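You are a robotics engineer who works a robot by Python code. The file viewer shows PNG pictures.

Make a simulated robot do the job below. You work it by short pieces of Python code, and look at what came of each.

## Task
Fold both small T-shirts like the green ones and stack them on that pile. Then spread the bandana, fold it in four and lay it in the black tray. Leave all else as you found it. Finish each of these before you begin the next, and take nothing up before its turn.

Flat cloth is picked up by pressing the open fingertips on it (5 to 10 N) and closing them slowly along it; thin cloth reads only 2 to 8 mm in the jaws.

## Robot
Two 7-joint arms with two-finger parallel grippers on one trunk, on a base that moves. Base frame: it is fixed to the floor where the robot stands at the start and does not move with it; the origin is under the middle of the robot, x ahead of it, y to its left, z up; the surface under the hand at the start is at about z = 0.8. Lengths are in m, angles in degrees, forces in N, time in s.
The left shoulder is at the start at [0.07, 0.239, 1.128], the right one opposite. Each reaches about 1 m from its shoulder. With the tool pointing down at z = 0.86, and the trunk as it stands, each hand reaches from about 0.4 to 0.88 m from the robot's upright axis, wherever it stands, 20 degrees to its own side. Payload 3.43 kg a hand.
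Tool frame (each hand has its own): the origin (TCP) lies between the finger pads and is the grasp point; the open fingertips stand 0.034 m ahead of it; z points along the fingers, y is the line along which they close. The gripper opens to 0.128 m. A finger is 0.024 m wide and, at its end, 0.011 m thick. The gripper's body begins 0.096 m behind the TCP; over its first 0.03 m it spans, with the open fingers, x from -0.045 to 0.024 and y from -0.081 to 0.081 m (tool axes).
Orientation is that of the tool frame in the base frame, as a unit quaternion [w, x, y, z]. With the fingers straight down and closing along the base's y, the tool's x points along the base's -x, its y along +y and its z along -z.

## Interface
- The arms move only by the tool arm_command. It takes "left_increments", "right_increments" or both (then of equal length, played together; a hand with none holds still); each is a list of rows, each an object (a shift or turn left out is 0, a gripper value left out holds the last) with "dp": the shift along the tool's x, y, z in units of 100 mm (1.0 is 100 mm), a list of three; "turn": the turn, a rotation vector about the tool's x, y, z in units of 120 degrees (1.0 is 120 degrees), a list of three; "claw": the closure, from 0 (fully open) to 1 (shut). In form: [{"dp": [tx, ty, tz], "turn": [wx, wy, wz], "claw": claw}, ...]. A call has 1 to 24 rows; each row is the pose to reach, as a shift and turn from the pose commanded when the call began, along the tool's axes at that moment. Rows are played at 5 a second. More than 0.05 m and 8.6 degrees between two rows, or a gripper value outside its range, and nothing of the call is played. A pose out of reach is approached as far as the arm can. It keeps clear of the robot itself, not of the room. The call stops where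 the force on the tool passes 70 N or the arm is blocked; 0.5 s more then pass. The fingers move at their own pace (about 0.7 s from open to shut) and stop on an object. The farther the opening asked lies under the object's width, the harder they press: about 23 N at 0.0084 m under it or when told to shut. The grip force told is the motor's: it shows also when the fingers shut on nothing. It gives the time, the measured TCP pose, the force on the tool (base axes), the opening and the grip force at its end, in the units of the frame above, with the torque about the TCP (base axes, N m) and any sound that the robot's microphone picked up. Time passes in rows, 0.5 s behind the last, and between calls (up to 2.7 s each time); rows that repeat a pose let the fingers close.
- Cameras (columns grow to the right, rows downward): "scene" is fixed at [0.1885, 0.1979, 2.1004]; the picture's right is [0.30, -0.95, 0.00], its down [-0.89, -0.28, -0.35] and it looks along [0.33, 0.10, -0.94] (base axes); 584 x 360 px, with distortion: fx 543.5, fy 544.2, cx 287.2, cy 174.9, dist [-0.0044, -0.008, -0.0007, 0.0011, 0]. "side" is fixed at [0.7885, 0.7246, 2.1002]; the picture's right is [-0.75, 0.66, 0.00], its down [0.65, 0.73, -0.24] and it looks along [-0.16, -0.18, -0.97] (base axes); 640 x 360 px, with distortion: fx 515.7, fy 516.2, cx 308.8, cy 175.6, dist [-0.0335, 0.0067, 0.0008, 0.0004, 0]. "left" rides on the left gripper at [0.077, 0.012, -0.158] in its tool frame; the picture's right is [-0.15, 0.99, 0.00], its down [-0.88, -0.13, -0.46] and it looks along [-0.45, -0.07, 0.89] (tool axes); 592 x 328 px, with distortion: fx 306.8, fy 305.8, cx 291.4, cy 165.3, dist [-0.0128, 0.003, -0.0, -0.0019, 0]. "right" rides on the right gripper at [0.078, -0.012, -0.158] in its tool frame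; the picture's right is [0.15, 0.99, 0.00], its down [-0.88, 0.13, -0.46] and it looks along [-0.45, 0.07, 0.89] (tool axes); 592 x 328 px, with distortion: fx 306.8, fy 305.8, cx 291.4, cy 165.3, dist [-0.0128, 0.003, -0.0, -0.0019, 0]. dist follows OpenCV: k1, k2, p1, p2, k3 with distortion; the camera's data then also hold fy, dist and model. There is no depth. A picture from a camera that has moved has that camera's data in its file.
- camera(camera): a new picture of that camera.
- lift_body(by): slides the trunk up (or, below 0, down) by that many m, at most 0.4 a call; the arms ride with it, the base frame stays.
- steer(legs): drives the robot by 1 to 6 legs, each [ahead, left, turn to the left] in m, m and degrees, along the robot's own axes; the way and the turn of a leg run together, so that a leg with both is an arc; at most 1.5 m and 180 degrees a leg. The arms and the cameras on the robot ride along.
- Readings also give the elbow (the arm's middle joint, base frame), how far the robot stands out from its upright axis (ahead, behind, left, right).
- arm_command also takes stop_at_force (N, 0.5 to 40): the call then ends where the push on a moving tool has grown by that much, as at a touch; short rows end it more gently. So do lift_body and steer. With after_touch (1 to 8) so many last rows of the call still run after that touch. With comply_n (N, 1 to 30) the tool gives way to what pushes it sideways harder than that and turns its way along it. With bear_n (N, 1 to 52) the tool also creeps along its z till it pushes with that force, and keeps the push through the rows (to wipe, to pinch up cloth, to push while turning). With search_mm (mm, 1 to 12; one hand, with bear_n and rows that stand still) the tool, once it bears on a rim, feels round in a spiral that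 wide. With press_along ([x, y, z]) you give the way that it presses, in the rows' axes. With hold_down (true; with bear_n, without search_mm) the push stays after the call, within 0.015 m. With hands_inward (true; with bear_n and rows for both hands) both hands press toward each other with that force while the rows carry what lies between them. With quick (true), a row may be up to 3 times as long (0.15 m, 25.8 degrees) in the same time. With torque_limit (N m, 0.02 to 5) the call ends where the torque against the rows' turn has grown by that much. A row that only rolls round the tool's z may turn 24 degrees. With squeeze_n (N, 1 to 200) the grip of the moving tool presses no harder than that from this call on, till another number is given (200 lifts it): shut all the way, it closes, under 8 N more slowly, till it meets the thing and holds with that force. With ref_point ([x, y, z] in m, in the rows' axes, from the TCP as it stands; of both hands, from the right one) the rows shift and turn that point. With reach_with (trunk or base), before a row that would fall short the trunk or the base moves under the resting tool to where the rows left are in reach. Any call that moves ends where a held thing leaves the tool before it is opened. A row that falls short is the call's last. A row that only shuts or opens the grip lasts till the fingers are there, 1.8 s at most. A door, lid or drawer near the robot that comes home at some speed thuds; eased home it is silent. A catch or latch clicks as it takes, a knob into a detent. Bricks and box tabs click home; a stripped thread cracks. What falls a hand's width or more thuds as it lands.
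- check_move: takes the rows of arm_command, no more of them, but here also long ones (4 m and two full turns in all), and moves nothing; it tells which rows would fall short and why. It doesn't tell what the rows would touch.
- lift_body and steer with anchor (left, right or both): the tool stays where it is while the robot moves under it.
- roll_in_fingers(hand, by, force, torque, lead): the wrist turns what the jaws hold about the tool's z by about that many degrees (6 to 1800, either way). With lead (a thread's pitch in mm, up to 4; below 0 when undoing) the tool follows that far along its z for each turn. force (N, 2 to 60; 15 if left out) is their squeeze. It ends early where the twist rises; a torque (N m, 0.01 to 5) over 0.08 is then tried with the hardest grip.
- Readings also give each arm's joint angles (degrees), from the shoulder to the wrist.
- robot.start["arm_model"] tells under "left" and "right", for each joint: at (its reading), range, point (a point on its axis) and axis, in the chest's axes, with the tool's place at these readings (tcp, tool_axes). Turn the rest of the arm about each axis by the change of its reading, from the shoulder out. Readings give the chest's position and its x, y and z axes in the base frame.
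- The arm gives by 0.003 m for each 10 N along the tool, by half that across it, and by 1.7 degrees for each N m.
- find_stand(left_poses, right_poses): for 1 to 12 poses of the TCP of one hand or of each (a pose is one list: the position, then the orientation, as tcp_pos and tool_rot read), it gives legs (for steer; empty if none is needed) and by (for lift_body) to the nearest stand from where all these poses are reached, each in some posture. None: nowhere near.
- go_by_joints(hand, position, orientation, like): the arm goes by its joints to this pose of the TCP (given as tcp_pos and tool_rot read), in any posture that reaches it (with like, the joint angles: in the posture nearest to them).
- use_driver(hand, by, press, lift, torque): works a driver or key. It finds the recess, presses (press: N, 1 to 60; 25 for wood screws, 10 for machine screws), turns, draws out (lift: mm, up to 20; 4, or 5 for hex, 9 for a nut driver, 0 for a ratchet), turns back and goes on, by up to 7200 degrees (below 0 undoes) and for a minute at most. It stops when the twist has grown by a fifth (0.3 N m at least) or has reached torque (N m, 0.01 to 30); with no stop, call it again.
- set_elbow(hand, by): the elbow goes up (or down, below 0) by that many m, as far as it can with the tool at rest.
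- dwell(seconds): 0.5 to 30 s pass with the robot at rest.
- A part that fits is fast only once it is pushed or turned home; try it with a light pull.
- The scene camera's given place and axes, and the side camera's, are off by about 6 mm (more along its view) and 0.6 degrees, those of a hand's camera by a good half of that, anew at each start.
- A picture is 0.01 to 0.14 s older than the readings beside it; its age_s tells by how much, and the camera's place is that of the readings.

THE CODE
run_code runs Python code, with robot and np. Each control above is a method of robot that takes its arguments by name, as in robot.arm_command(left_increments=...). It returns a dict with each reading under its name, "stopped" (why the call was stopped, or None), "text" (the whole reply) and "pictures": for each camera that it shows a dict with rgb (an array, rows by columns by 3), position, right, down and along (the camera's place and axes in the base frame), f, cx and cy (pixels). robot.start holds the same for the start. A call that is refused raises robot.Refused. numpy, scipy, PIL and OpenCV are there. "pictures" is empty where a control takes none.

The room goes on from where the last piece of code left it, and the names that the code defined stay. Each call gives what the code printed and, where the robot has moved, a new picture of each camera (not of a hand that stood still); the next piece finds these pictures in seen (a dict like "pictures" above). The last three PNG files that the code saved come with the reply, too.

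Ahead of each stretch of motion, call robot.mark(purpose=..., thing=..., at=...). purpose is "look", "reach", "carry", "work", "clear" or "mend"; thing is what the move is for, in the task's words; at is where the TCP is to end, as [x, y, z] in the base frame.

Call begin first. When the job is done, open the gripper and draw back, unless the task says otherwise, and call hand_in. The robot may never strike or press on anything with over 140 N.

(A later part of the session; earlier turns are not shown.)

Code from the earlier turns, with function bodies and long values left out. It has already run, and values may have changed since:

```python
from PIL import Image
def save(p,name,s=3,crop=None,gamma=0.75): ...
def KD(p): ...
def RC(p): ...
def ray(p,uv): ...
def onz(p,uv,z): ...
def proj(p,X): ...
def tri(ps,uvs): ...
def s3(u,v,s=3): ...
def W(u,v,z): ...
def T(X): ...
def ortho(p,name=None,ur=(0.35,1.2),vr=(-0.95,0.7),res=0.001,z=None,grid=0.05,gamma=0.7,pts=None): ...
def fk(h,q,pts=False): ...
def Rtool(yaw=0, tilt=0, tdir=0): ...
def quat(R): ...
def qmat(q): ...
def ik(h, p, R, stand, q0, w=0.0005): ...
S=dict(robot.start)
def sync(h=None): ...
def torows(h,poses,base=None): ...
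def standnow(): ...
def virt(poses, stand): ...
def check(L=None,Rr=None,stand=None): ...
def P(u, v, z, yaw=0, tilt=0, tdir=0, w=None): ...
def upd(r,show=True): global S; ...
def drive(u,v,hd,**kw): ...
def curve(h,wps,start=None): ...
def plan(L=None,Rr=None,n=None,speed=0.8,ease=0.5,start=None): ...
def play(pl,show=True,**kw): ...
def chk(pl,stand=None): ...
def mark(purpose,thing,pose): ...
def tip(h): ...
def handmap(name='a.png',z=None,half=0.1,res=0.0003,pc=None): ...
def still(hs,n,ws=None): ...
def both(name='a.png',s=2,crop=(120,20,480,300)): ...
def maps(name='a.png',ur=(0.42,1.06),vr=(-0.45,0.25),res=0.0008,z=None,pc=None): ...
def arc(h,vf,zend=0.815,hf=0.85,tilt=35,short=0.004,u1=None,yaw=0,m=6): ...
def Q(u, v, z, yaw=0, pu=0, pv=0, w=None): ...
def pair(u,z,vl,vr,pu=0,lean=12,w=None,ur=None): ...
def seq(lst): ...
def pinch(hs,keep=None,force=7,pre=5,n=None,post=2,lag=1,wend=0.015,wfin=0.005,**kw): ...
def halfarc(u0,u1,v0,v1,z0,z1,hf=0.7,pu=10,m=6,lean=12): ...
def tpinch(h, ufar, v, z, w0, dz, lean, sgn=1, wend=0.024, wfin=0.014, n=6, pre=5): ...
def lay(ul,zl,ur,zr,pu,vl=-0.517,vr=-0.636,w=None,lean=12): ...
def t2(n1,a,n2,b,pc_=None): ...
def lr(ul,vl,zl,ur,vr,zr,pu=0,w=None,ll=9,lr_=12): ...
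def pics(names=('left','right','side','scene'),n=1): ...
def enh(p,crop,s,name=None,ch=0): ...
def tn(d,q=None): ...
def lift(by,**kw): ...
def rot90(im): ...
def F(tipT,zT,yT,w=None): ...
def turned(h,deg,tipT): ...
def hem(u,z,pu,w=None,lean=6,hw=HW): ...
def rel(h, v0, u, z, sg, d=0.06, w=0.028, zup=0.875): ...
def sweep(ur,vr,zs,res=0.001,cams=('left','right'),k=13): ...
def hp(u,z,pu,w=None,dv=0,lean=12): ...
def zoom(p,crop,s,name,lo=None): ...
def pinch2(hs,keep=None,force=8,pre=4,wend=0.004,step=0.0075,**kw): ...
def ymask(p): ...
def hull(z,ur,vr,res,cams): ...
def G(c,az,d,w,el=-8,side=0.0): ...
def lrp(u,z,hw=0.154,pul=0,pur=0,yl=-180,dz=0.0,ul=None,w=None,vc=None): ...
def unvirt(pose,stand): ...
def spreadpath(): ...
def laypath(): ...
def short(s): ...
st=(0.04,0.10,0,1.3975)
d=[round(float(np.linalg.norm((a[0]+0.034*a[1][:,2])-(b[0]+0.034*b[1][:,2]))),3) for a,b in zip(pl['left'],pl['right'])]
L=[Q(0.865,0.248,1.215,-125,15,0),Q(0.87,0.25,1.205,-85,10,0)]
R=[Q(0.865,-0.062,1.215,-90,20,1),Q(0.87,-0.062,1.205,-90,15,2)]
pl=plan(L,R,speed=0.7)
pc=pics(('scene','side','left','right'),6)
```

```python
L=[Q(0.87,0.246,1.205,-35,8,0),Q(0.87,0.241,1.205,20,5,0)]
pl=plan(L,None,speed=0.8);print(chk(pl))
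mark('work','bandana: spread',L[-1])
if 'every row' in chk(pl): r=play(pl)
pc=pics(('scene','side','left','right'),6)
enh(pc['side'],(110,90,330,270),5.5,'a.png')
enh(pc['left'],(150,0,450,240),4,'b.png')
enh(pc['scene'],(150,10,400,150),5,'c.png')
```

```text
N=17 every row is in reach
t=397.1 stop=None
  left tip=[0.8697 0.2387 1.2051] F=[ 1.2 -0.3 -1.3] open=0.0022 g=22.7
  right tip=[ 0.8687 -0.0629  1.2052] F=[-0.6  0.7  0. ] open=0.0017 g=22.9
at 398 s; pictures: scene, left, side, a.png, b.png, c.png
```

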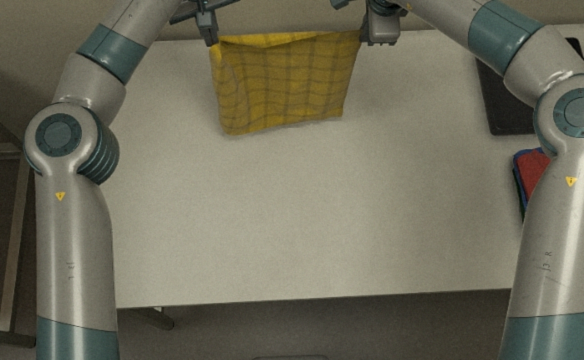

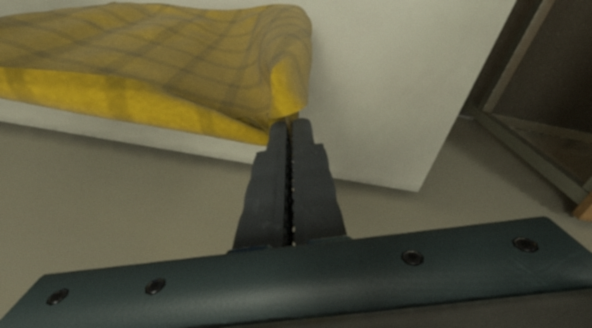

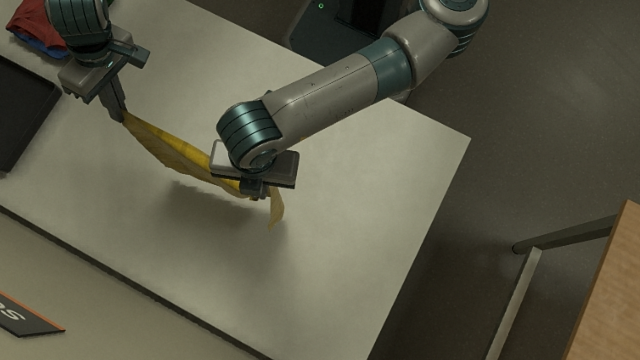

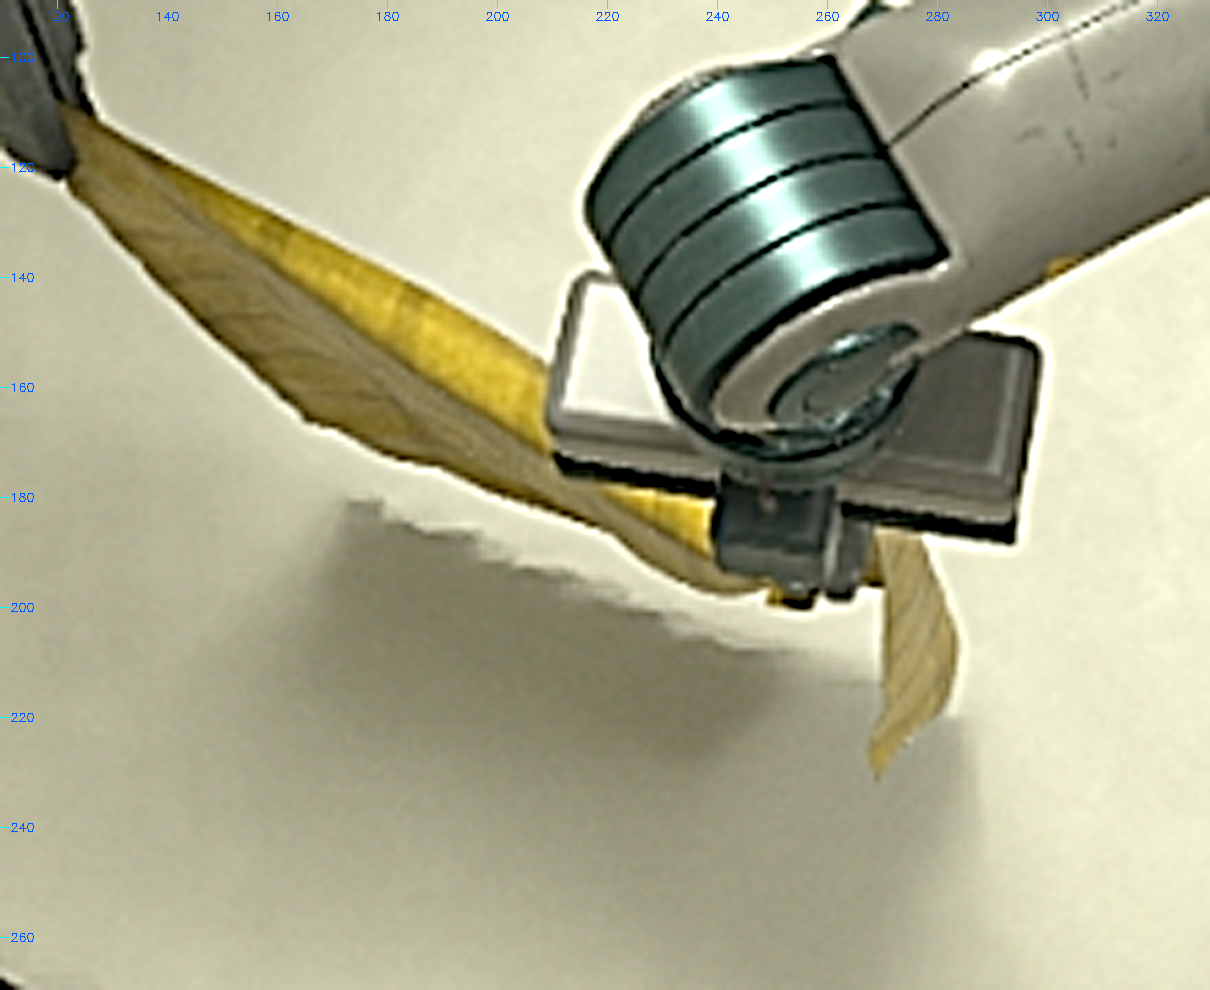

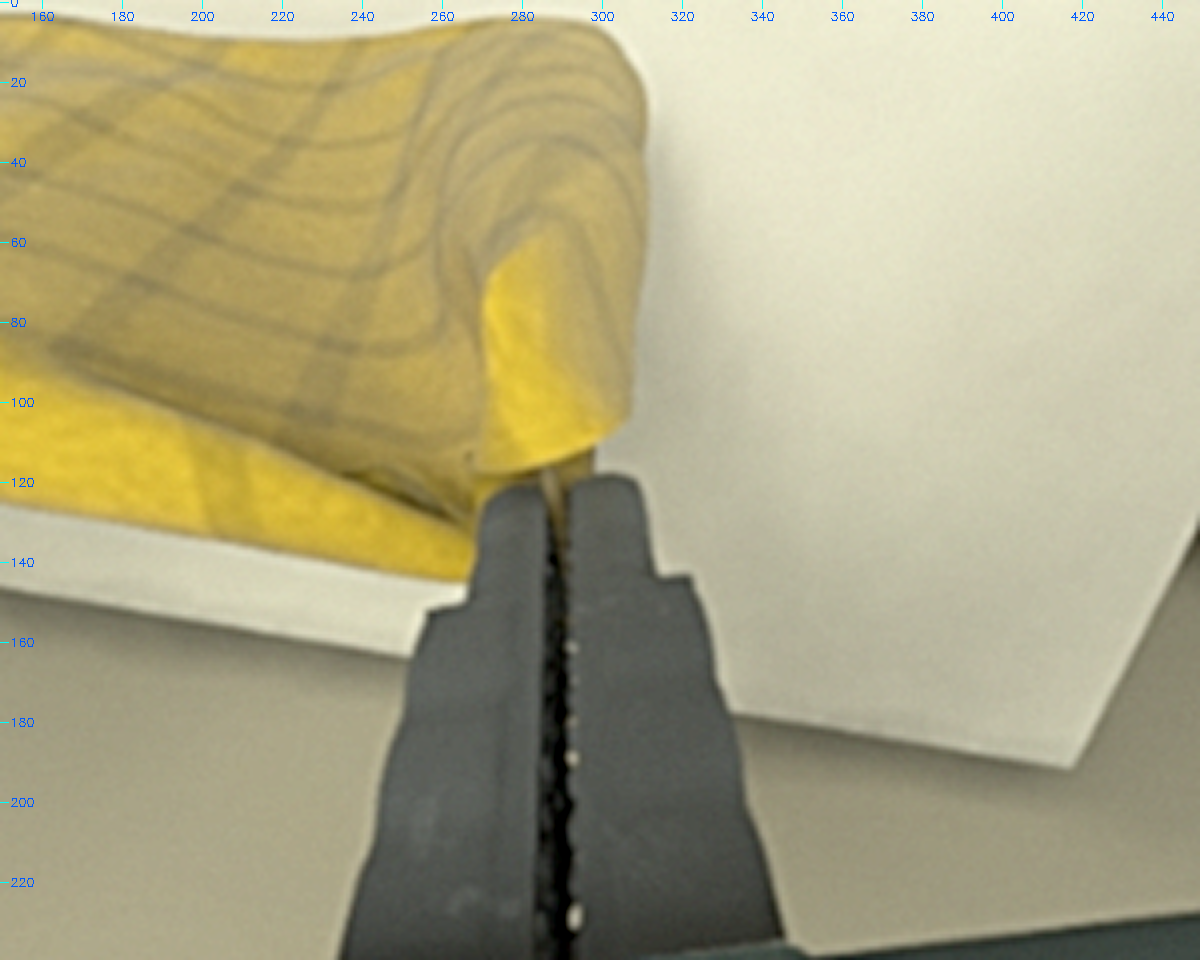

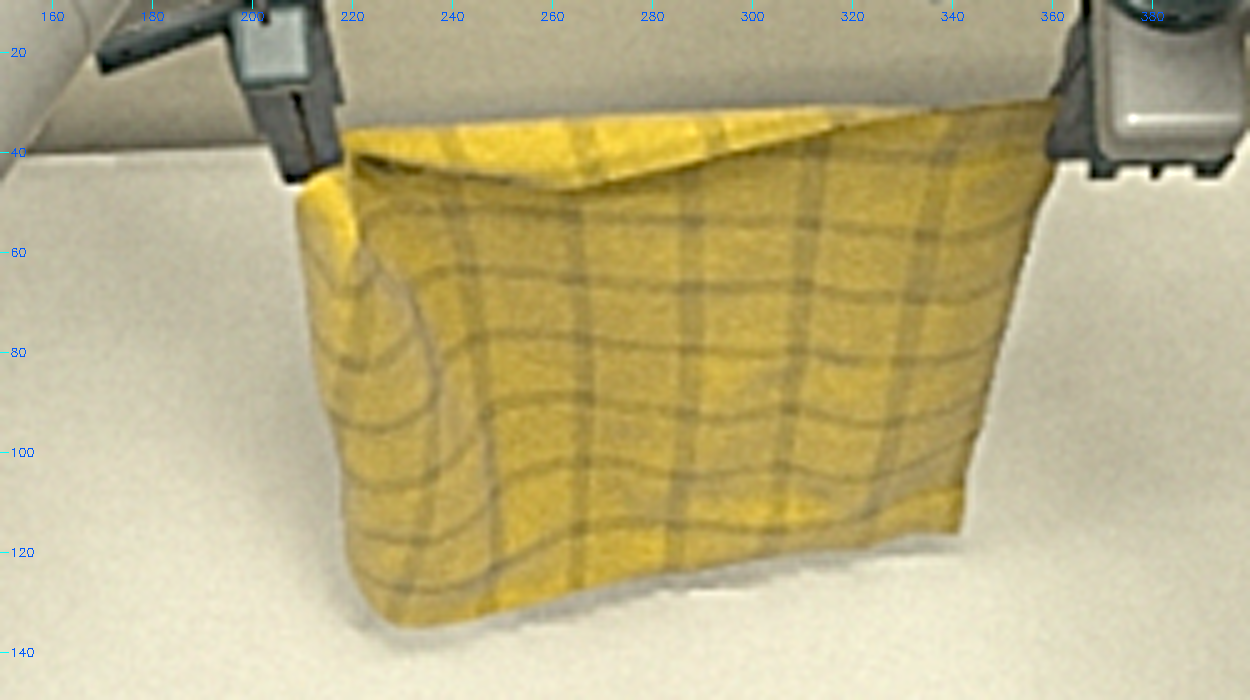

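```python
print('R bottom',tn({'scene':(342,116.5),'side':(165,166)}))
print('L fold',tn({'scene':(229,135),'left':(288,4)}))
for z in (0.82,0.84,0.86): print(z,np.round(T(onz(pc['side'],(269,231),z)[0]),3))
```

```text
R bottom (array([ 0.8645, -0.0588,  0.8559]), [[3.1, -1.8], [3.7, 0.6]])
L fold (array([0.811 , 0.2253, 0.8875]), [[3.7, -1.2], [6.6, -0.5]])
0.82 [0.884 0.237 0.82 ]
0.84 [0.886 0.239 0.84 ]
0.86 [0.888 0.242 0.86 ]
at 398 s; pictures: none, as the robot has not moved
```

```python
def bp(u,zl,zr,dv,yl=20,pul=5,pur=15,lean=2,hw=0.303): return Q(u,-0.062+hw+dv,zl,yl,pul,0),Q(u,-0.062+dv,zr,-90,pur,lean)
A=[bp(0.866,1.174,1.162,-0.012),bp(0.852,1.156,1.143,-0.065),bp(0.82,1.138,1.123,-0.105),bp(0.72,1.055,1.04,-0.112,yl=10)]
B=[bp(0.56,0.925,0.915,-0.112,yl=-30,pul=3,pur=18,lean=6),bp(0.425,0.815,0.812,-0.112,yl=-85,pul=0,pur=20,lean=8,hw=0.31)]
print(chk(plan(*seq(A+B))))
pl=plan(*seq(A),speed=0.55);print(chk(pl))
mark('work','bandana: spread on the table',B[-1][1])
if 'every row' in chk(pl): r=play(pl)
pc=pics(('scene','side','left','right'),4)
enh(pc['side'],(60,40,330,270),4.5,'a.png')
enh(pc['scene'],(190,50,450,200),5,'c.png')
```

```text
N=24 every row is in reach
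N=12 every row is in reach
t=401.4 stop=None
  left tip=[0.7201 0.1272 1.0558] F=[ 0.9 -0.  -0.7] open=0.0022 g=23.1
  right tip=[ 0.7189 -0.1744  1.0403] F=[-0.1  0.5  0.5] open=0.0017 g=23.2
at 402 s; pictures: scene, right, left, side, a.png, c.png
```

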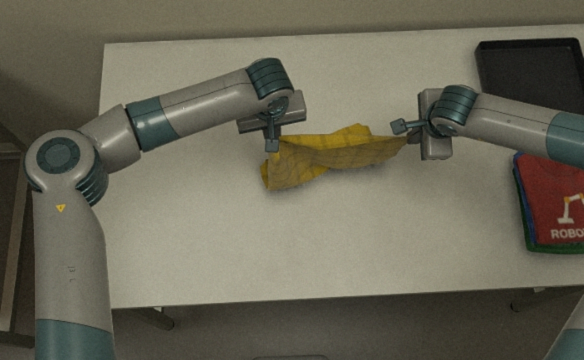

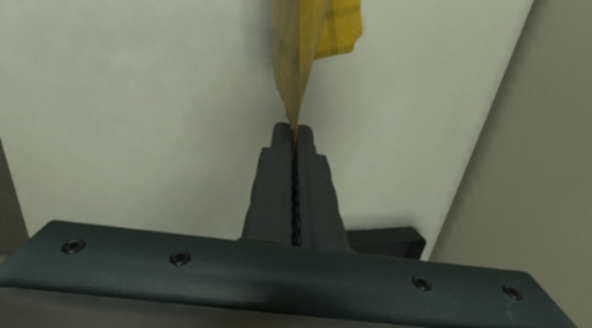

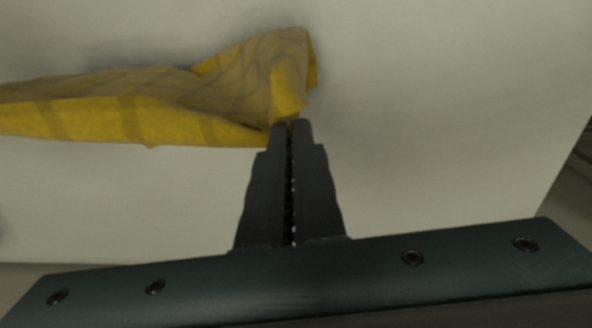

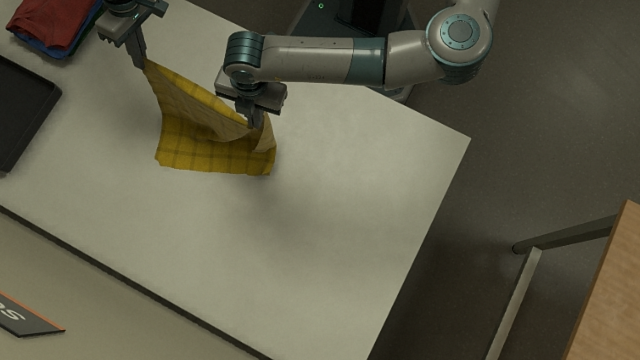

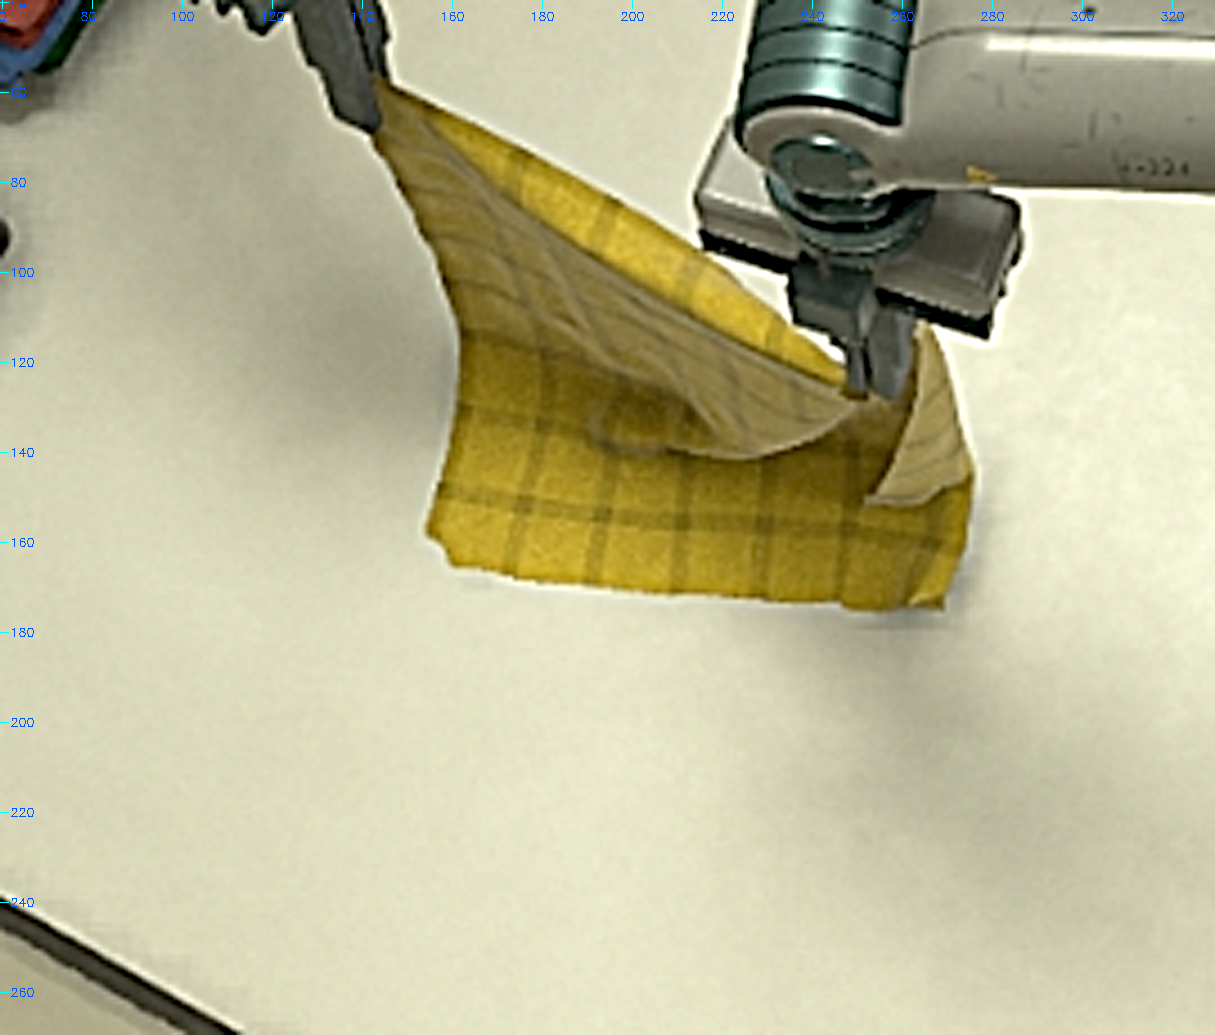

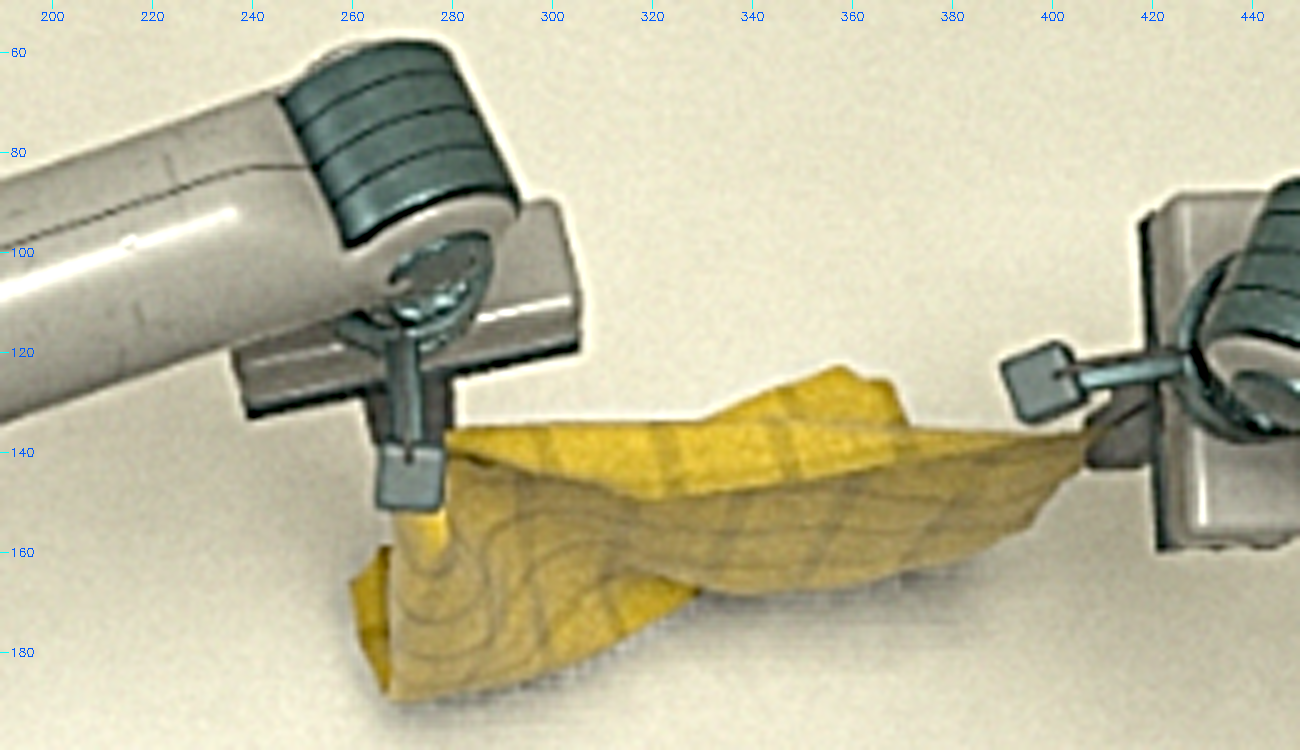

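```python
pc=pics(('scene','side','left','right'),20)
zoom(pc['side'],(205,100,290,185),10,'a.png')
zoom(pc['left'],(170,10,340,160),5.5,'b.png')
Image.fromarray(ortho(pc['side'],ur=(0.60,0.92),vr=(-0.20,0.24),res=0.0004,z=0.803)).save('c.png')
```

```text
at 402 s; pictures: a.png, b.png, c.png
```

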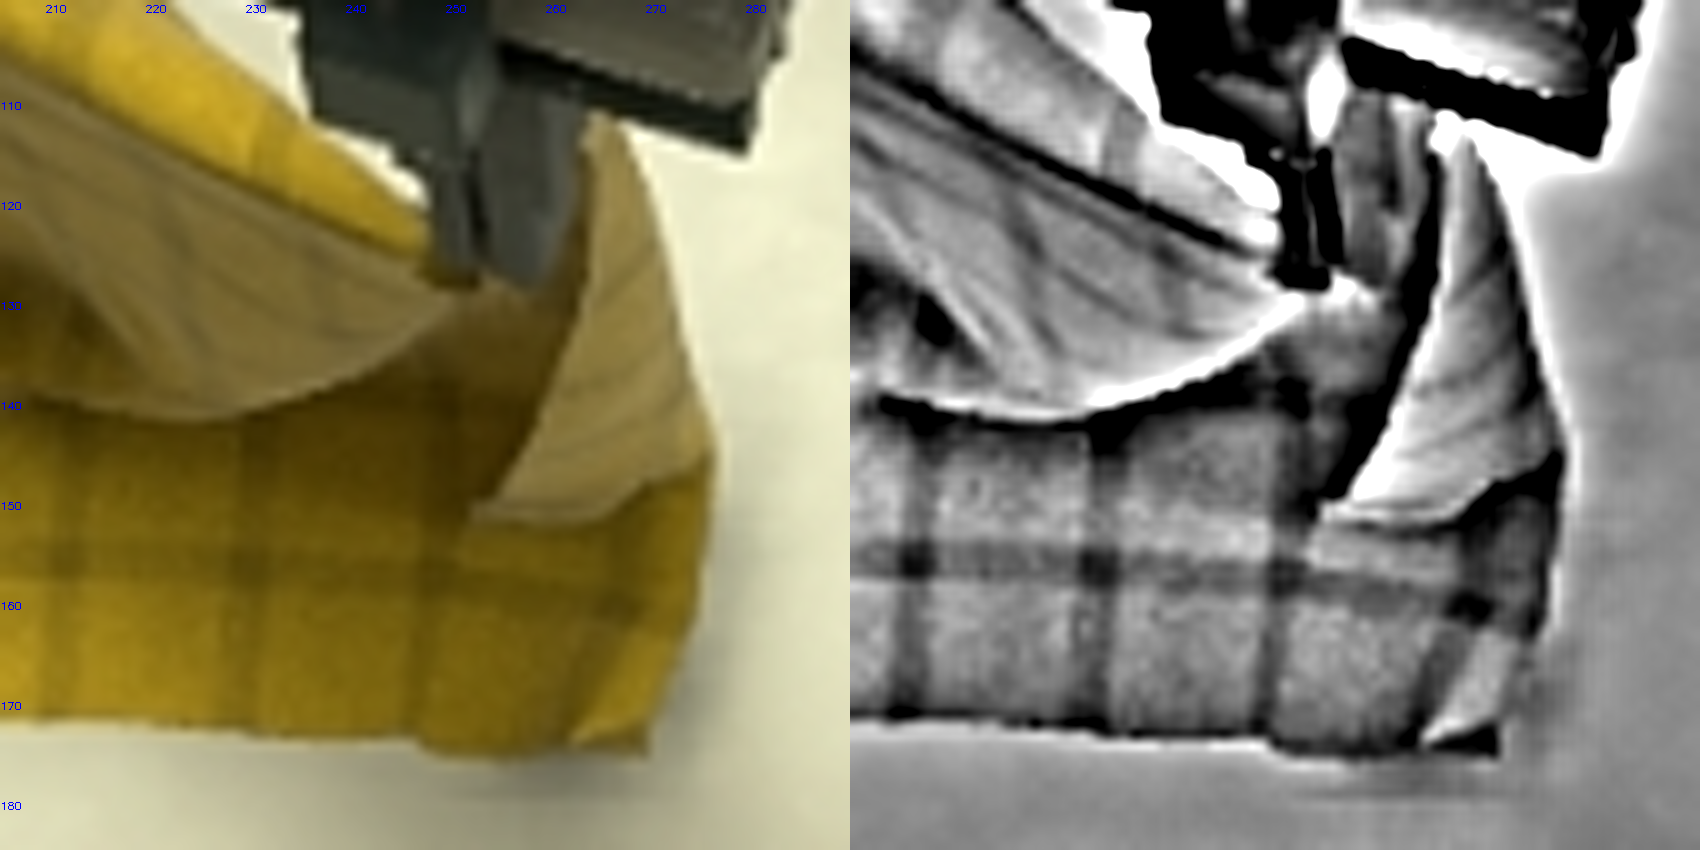

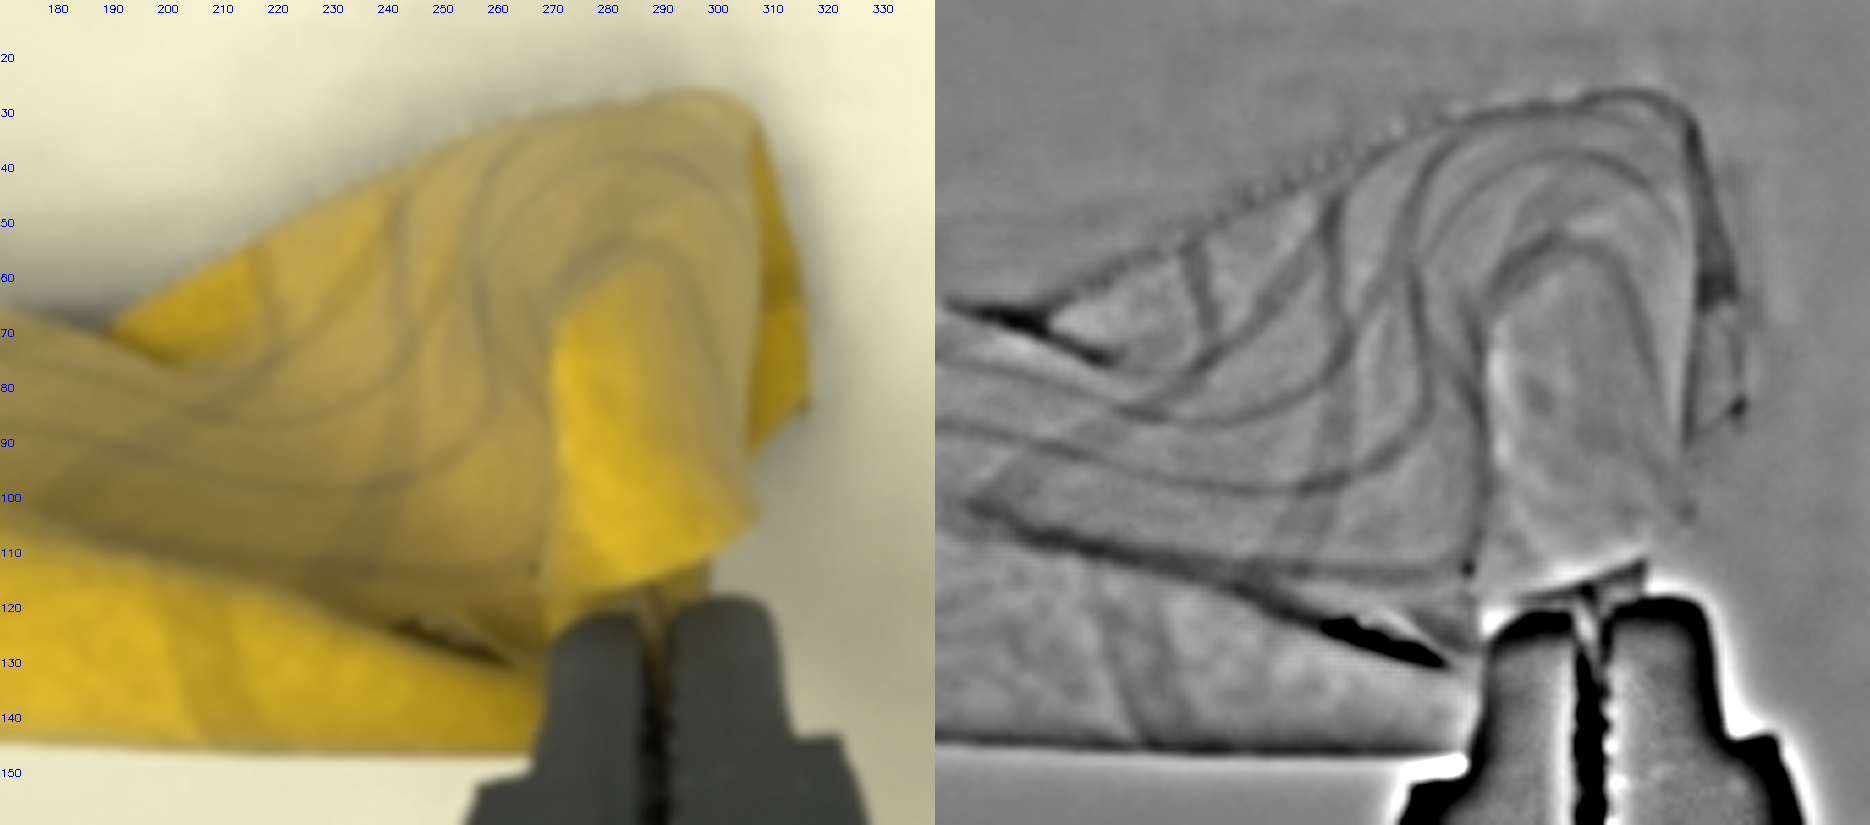

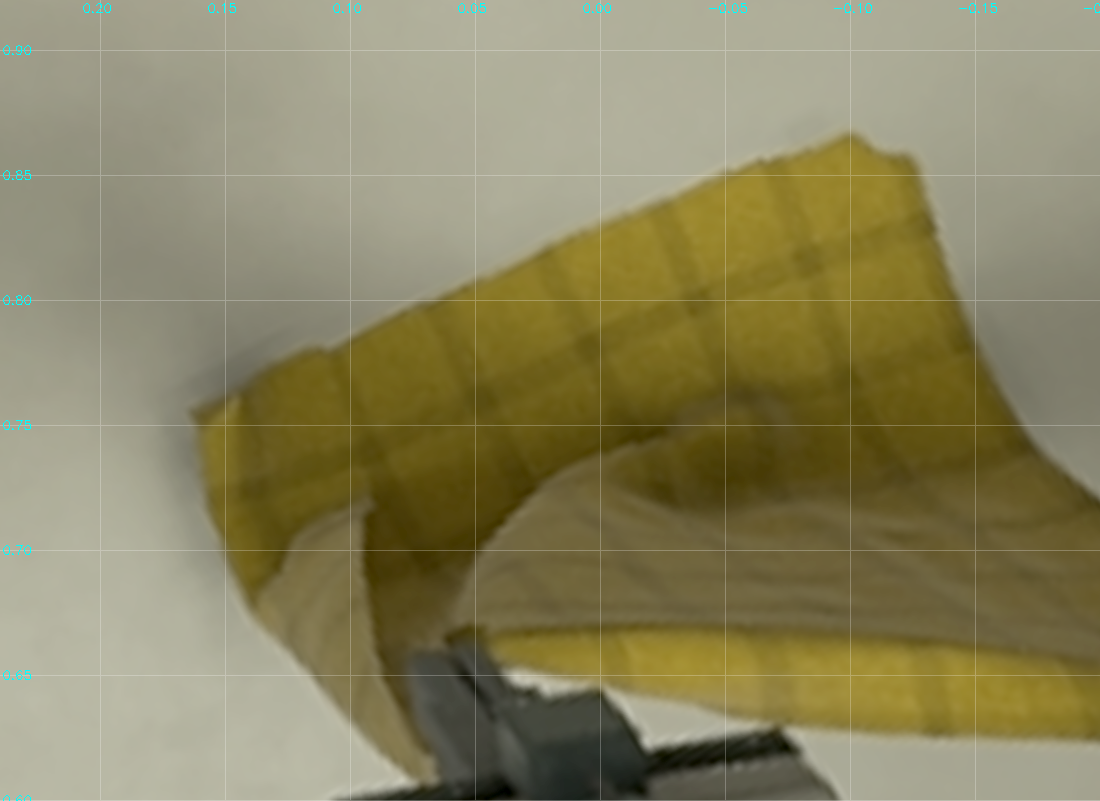

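```python
L=[Q(0.73,0.127,1.11,40,0,-12),Q(0.74,0.12,1.145,70,0,-40),Q(0.74,0.06,1.15,90,0,-65)]
R=[Q(0.73,-0.165,1.15,-90,12,0),Q(0.74,-0.14,1.28,-90,10,-3),Q(0.74,-0.05,1.42,-90,10,-5)]
L2=[Q(0.74,0.075,1.15,90,0,-68,0.03),Q(0.74,0.19,1.09,90,0,-82,0.06)]
pl=plan(L,R,speed=0.75);print(chk(pl));print(short(check(L+L2,R+[R[-1]]*2,None)))
d=[round(float(np.linalg.norm((a[0]+0.034*a[1][:,2])-(b[0]+0.034*b[1][:,2]))),3) for a,b in zip(pl['left'],pl['right'])];print(d)
print(np.round(T(L2[-1][1][:,0]),2),S['left_joint angles'])
```

```text
N=19 every row is in reach
ok
[0.303, 0.302, 0.3, 0.298, 0.297, 0.295, 0.294, 0.293, 0.292, 0.291, 0.291, 0.292, 0.293, 0.29, 0.285, 0.281, 0.283, 0.288, 0.292]
[-0.   -0.14  0.99] [86.7, 15.6, -95.6, 82.7, 83.0, -81.0, 78.1]
at 402 s; pictures: scene, side
```

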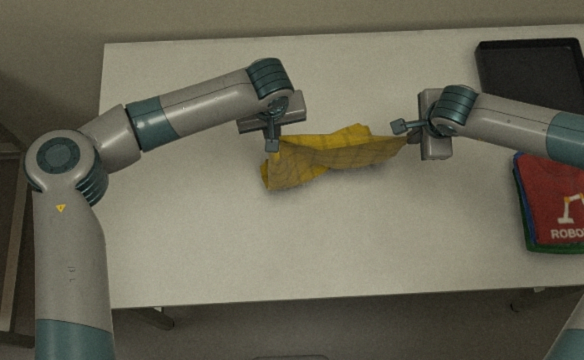

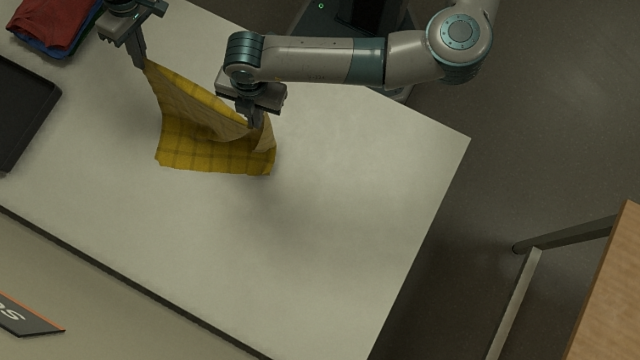

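```python
mark('mend','bandana: take the left corner by its flat edge',L2[-1])
r=play(pl)
r=play({'left':[Q(0.74,0.06,1.15,90,0,-65,0.02),Q(0.74,0.06,1.15,90,0,-65,0.03)]+plan(L2,None,speed=0.7)['left'][0:0]},show=False)
r=play(plan(L2,None,speed=0.7))
```

```text
t=406.1 stop=None
  left tip=[0.7402 0.0589 1.1517] F=[ 1.9 -1.8  0.9] open=0.0022 g=23.5
  right tip=[ 0.7385 -0.0491  1.4199] F=[-0.1  1.3 -3.5] open=0.0017 g=22.8
t=419.1 stop=None
  left tip=[0.7404 0.1886 1.0901] F=[ 2.1 -1.1 -1.8] open=0.0599 g=0.0
  right tip=[ 0.7387 -0.0487  1.4206] F=[-0.3  0.7  0.3] open=0.0017 g=23.3
at 419 s; pictures: scene, right, left, side
```

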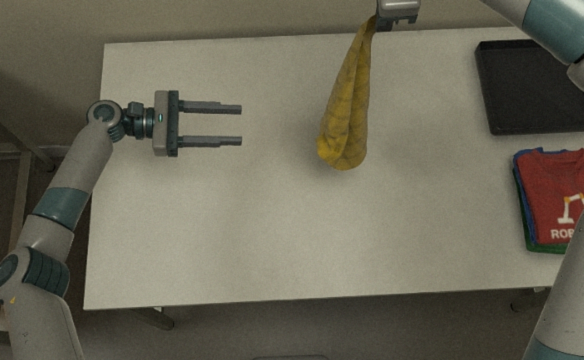

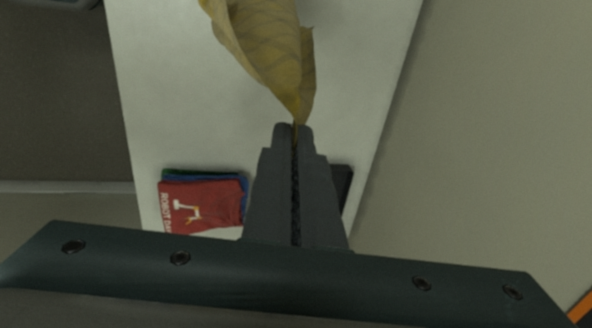

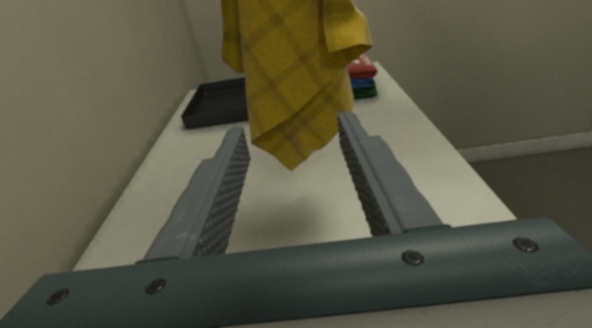

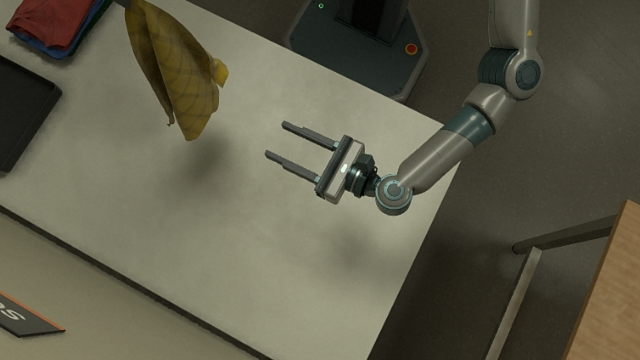

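```python
pc=pics(('scene','side','left','right'),16)
zoom(pc['left'],(205,0,385,180),5,'a.png')
zoom(pc['side'],(140,30,245,150),8,'b.png')
zoom(pc['scene'],(305,70,385,180),9,'c.png')
```

```text
at 423 s; pictures: a.png, b.png, c.png
```

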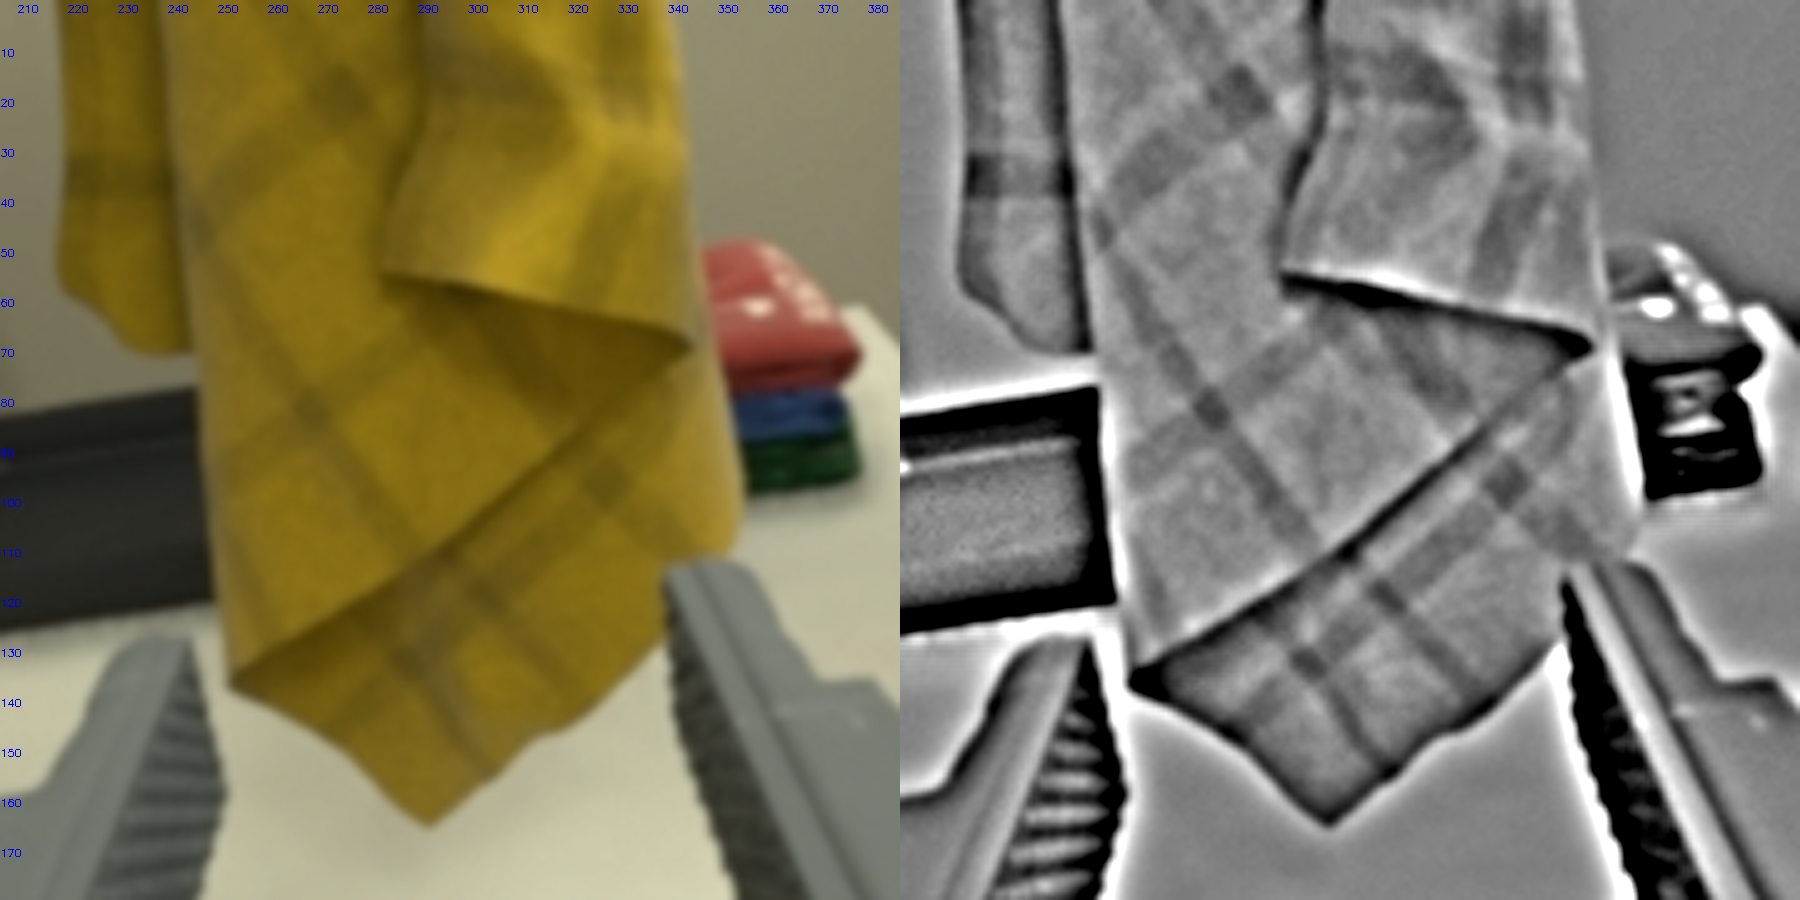

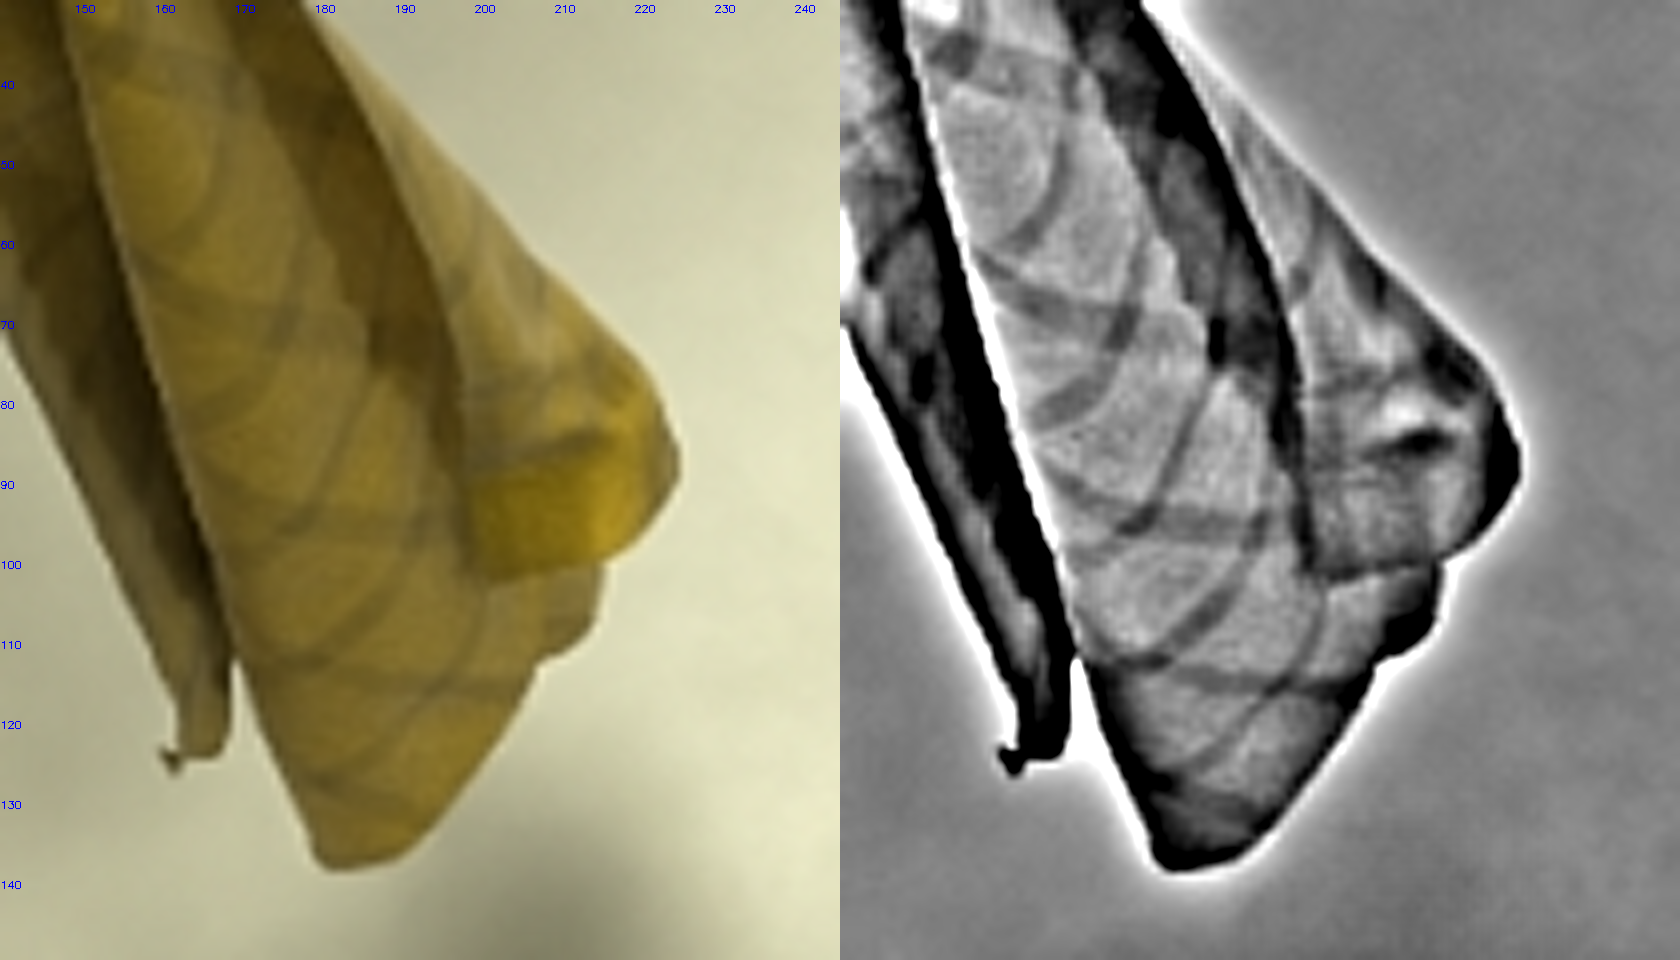

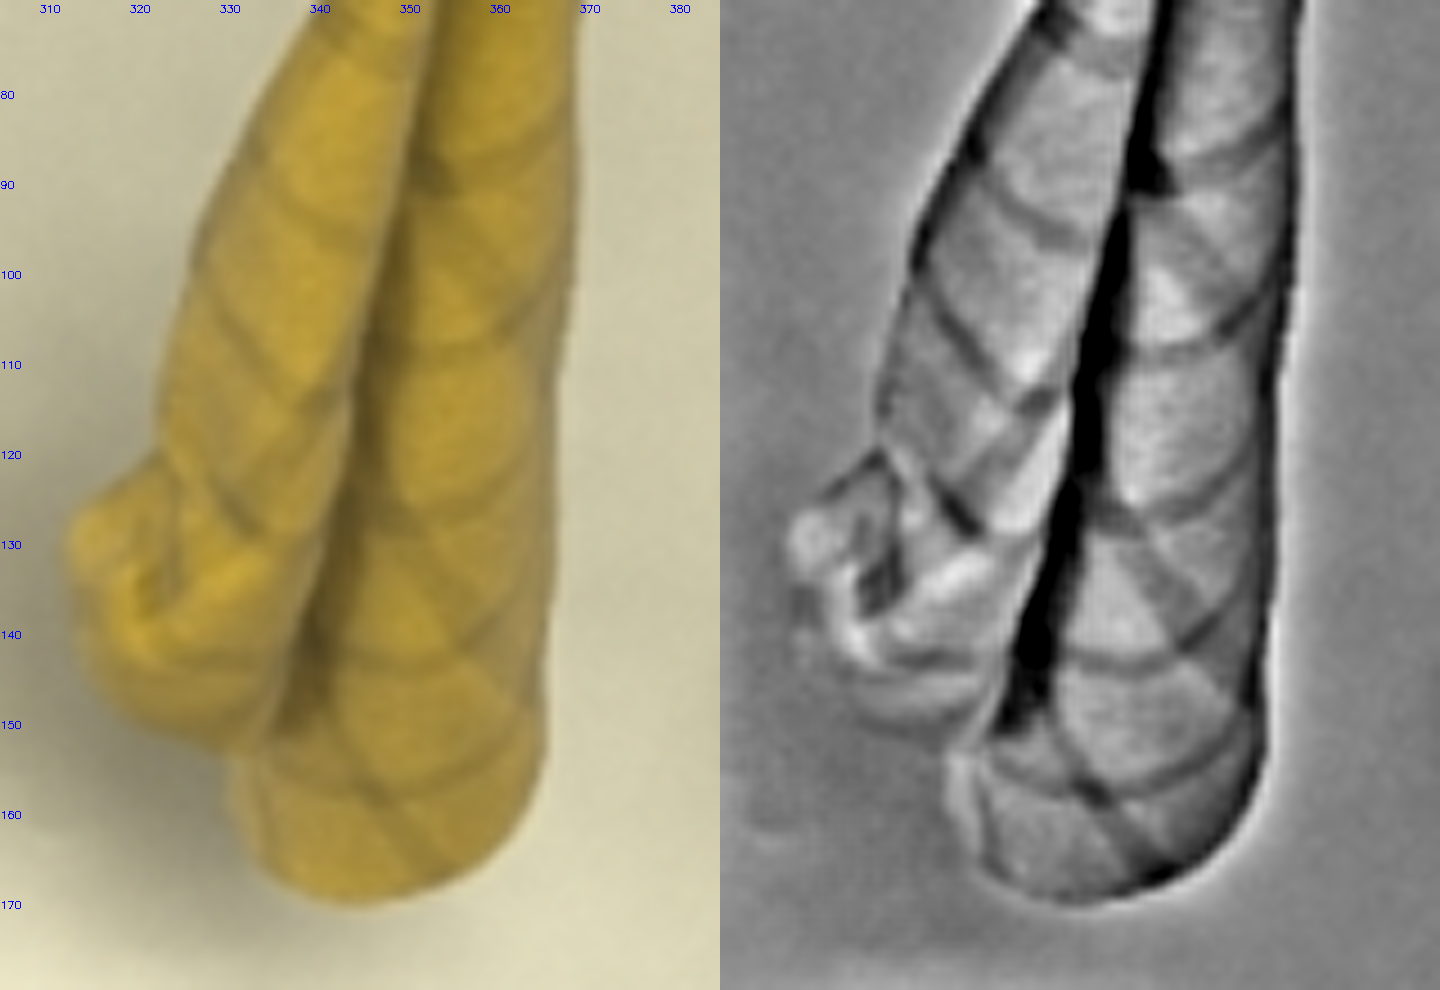

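```python
pc=pics(('scene','side','left','right'),6)
enh(pc['left'],(205,0,385,180),5,'a.png')
print('corner',tn({'left':(281,54),'side':(199.5,102)}))
print(tn({'left':(300,57),'side':(207,101)}),tn({'left':(322,61),'side':(216,99)}),tn({'left':(343,69),'side':(223,88)}))
print('edge up',tn({'left':(289,22),'side':(198,80)}))
print('main sheet',tn({'left':(266,81),'side':(178,112)}),tn({'left':(272,18),'side':(176,95)}),tn({'left':(250,137),'side':(180,137)}))
print('bottom',tn({'left':(290,165),'scene':(331,158)}))
enh(pc['right'],(170,0,340,140),6,'b.png')
```

```text
corner (array([0.7436, 0.0169, 1.1018]), [[1.6, -0.8], [-0.3, 0.9]])
(array([0.7279, 0.0265, 1.0965]), [[-2.5, 1.3], [0.5, -1.4]]) (array([0.7095, 0.0387, 1.0913]), [[-6.3, 2.9], [1.5, -3.1]]) (array([0.6827, 0.0355, 1.0796]), [[-2.1, 0.9], [0.5, -1.0]])
edge up (array([0.7214, 0.0035, 1.1336]), [[9.0, -4.9], [-2.0, 5.0]])
main sheet (array([ 0.7728, -0.0298,  1.0575]), [[0.5, -0.2], [-0.1, 0.3]]) (array([ 0.7547, -0.0227,  1.1317]), [[-2.8, 1.5], [0.6, -1.7]]) (array([ 0.8089, -0.0243,  0.9816]), [[2.0, -1.2], [-0.2, 1.5]])
bottom (array([ 0.743 , -0.0112,  0.92  ]), [[12.5, 4.0], [1.2, -8.4]])
at 423 s; pictures: a.png, b.png
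```

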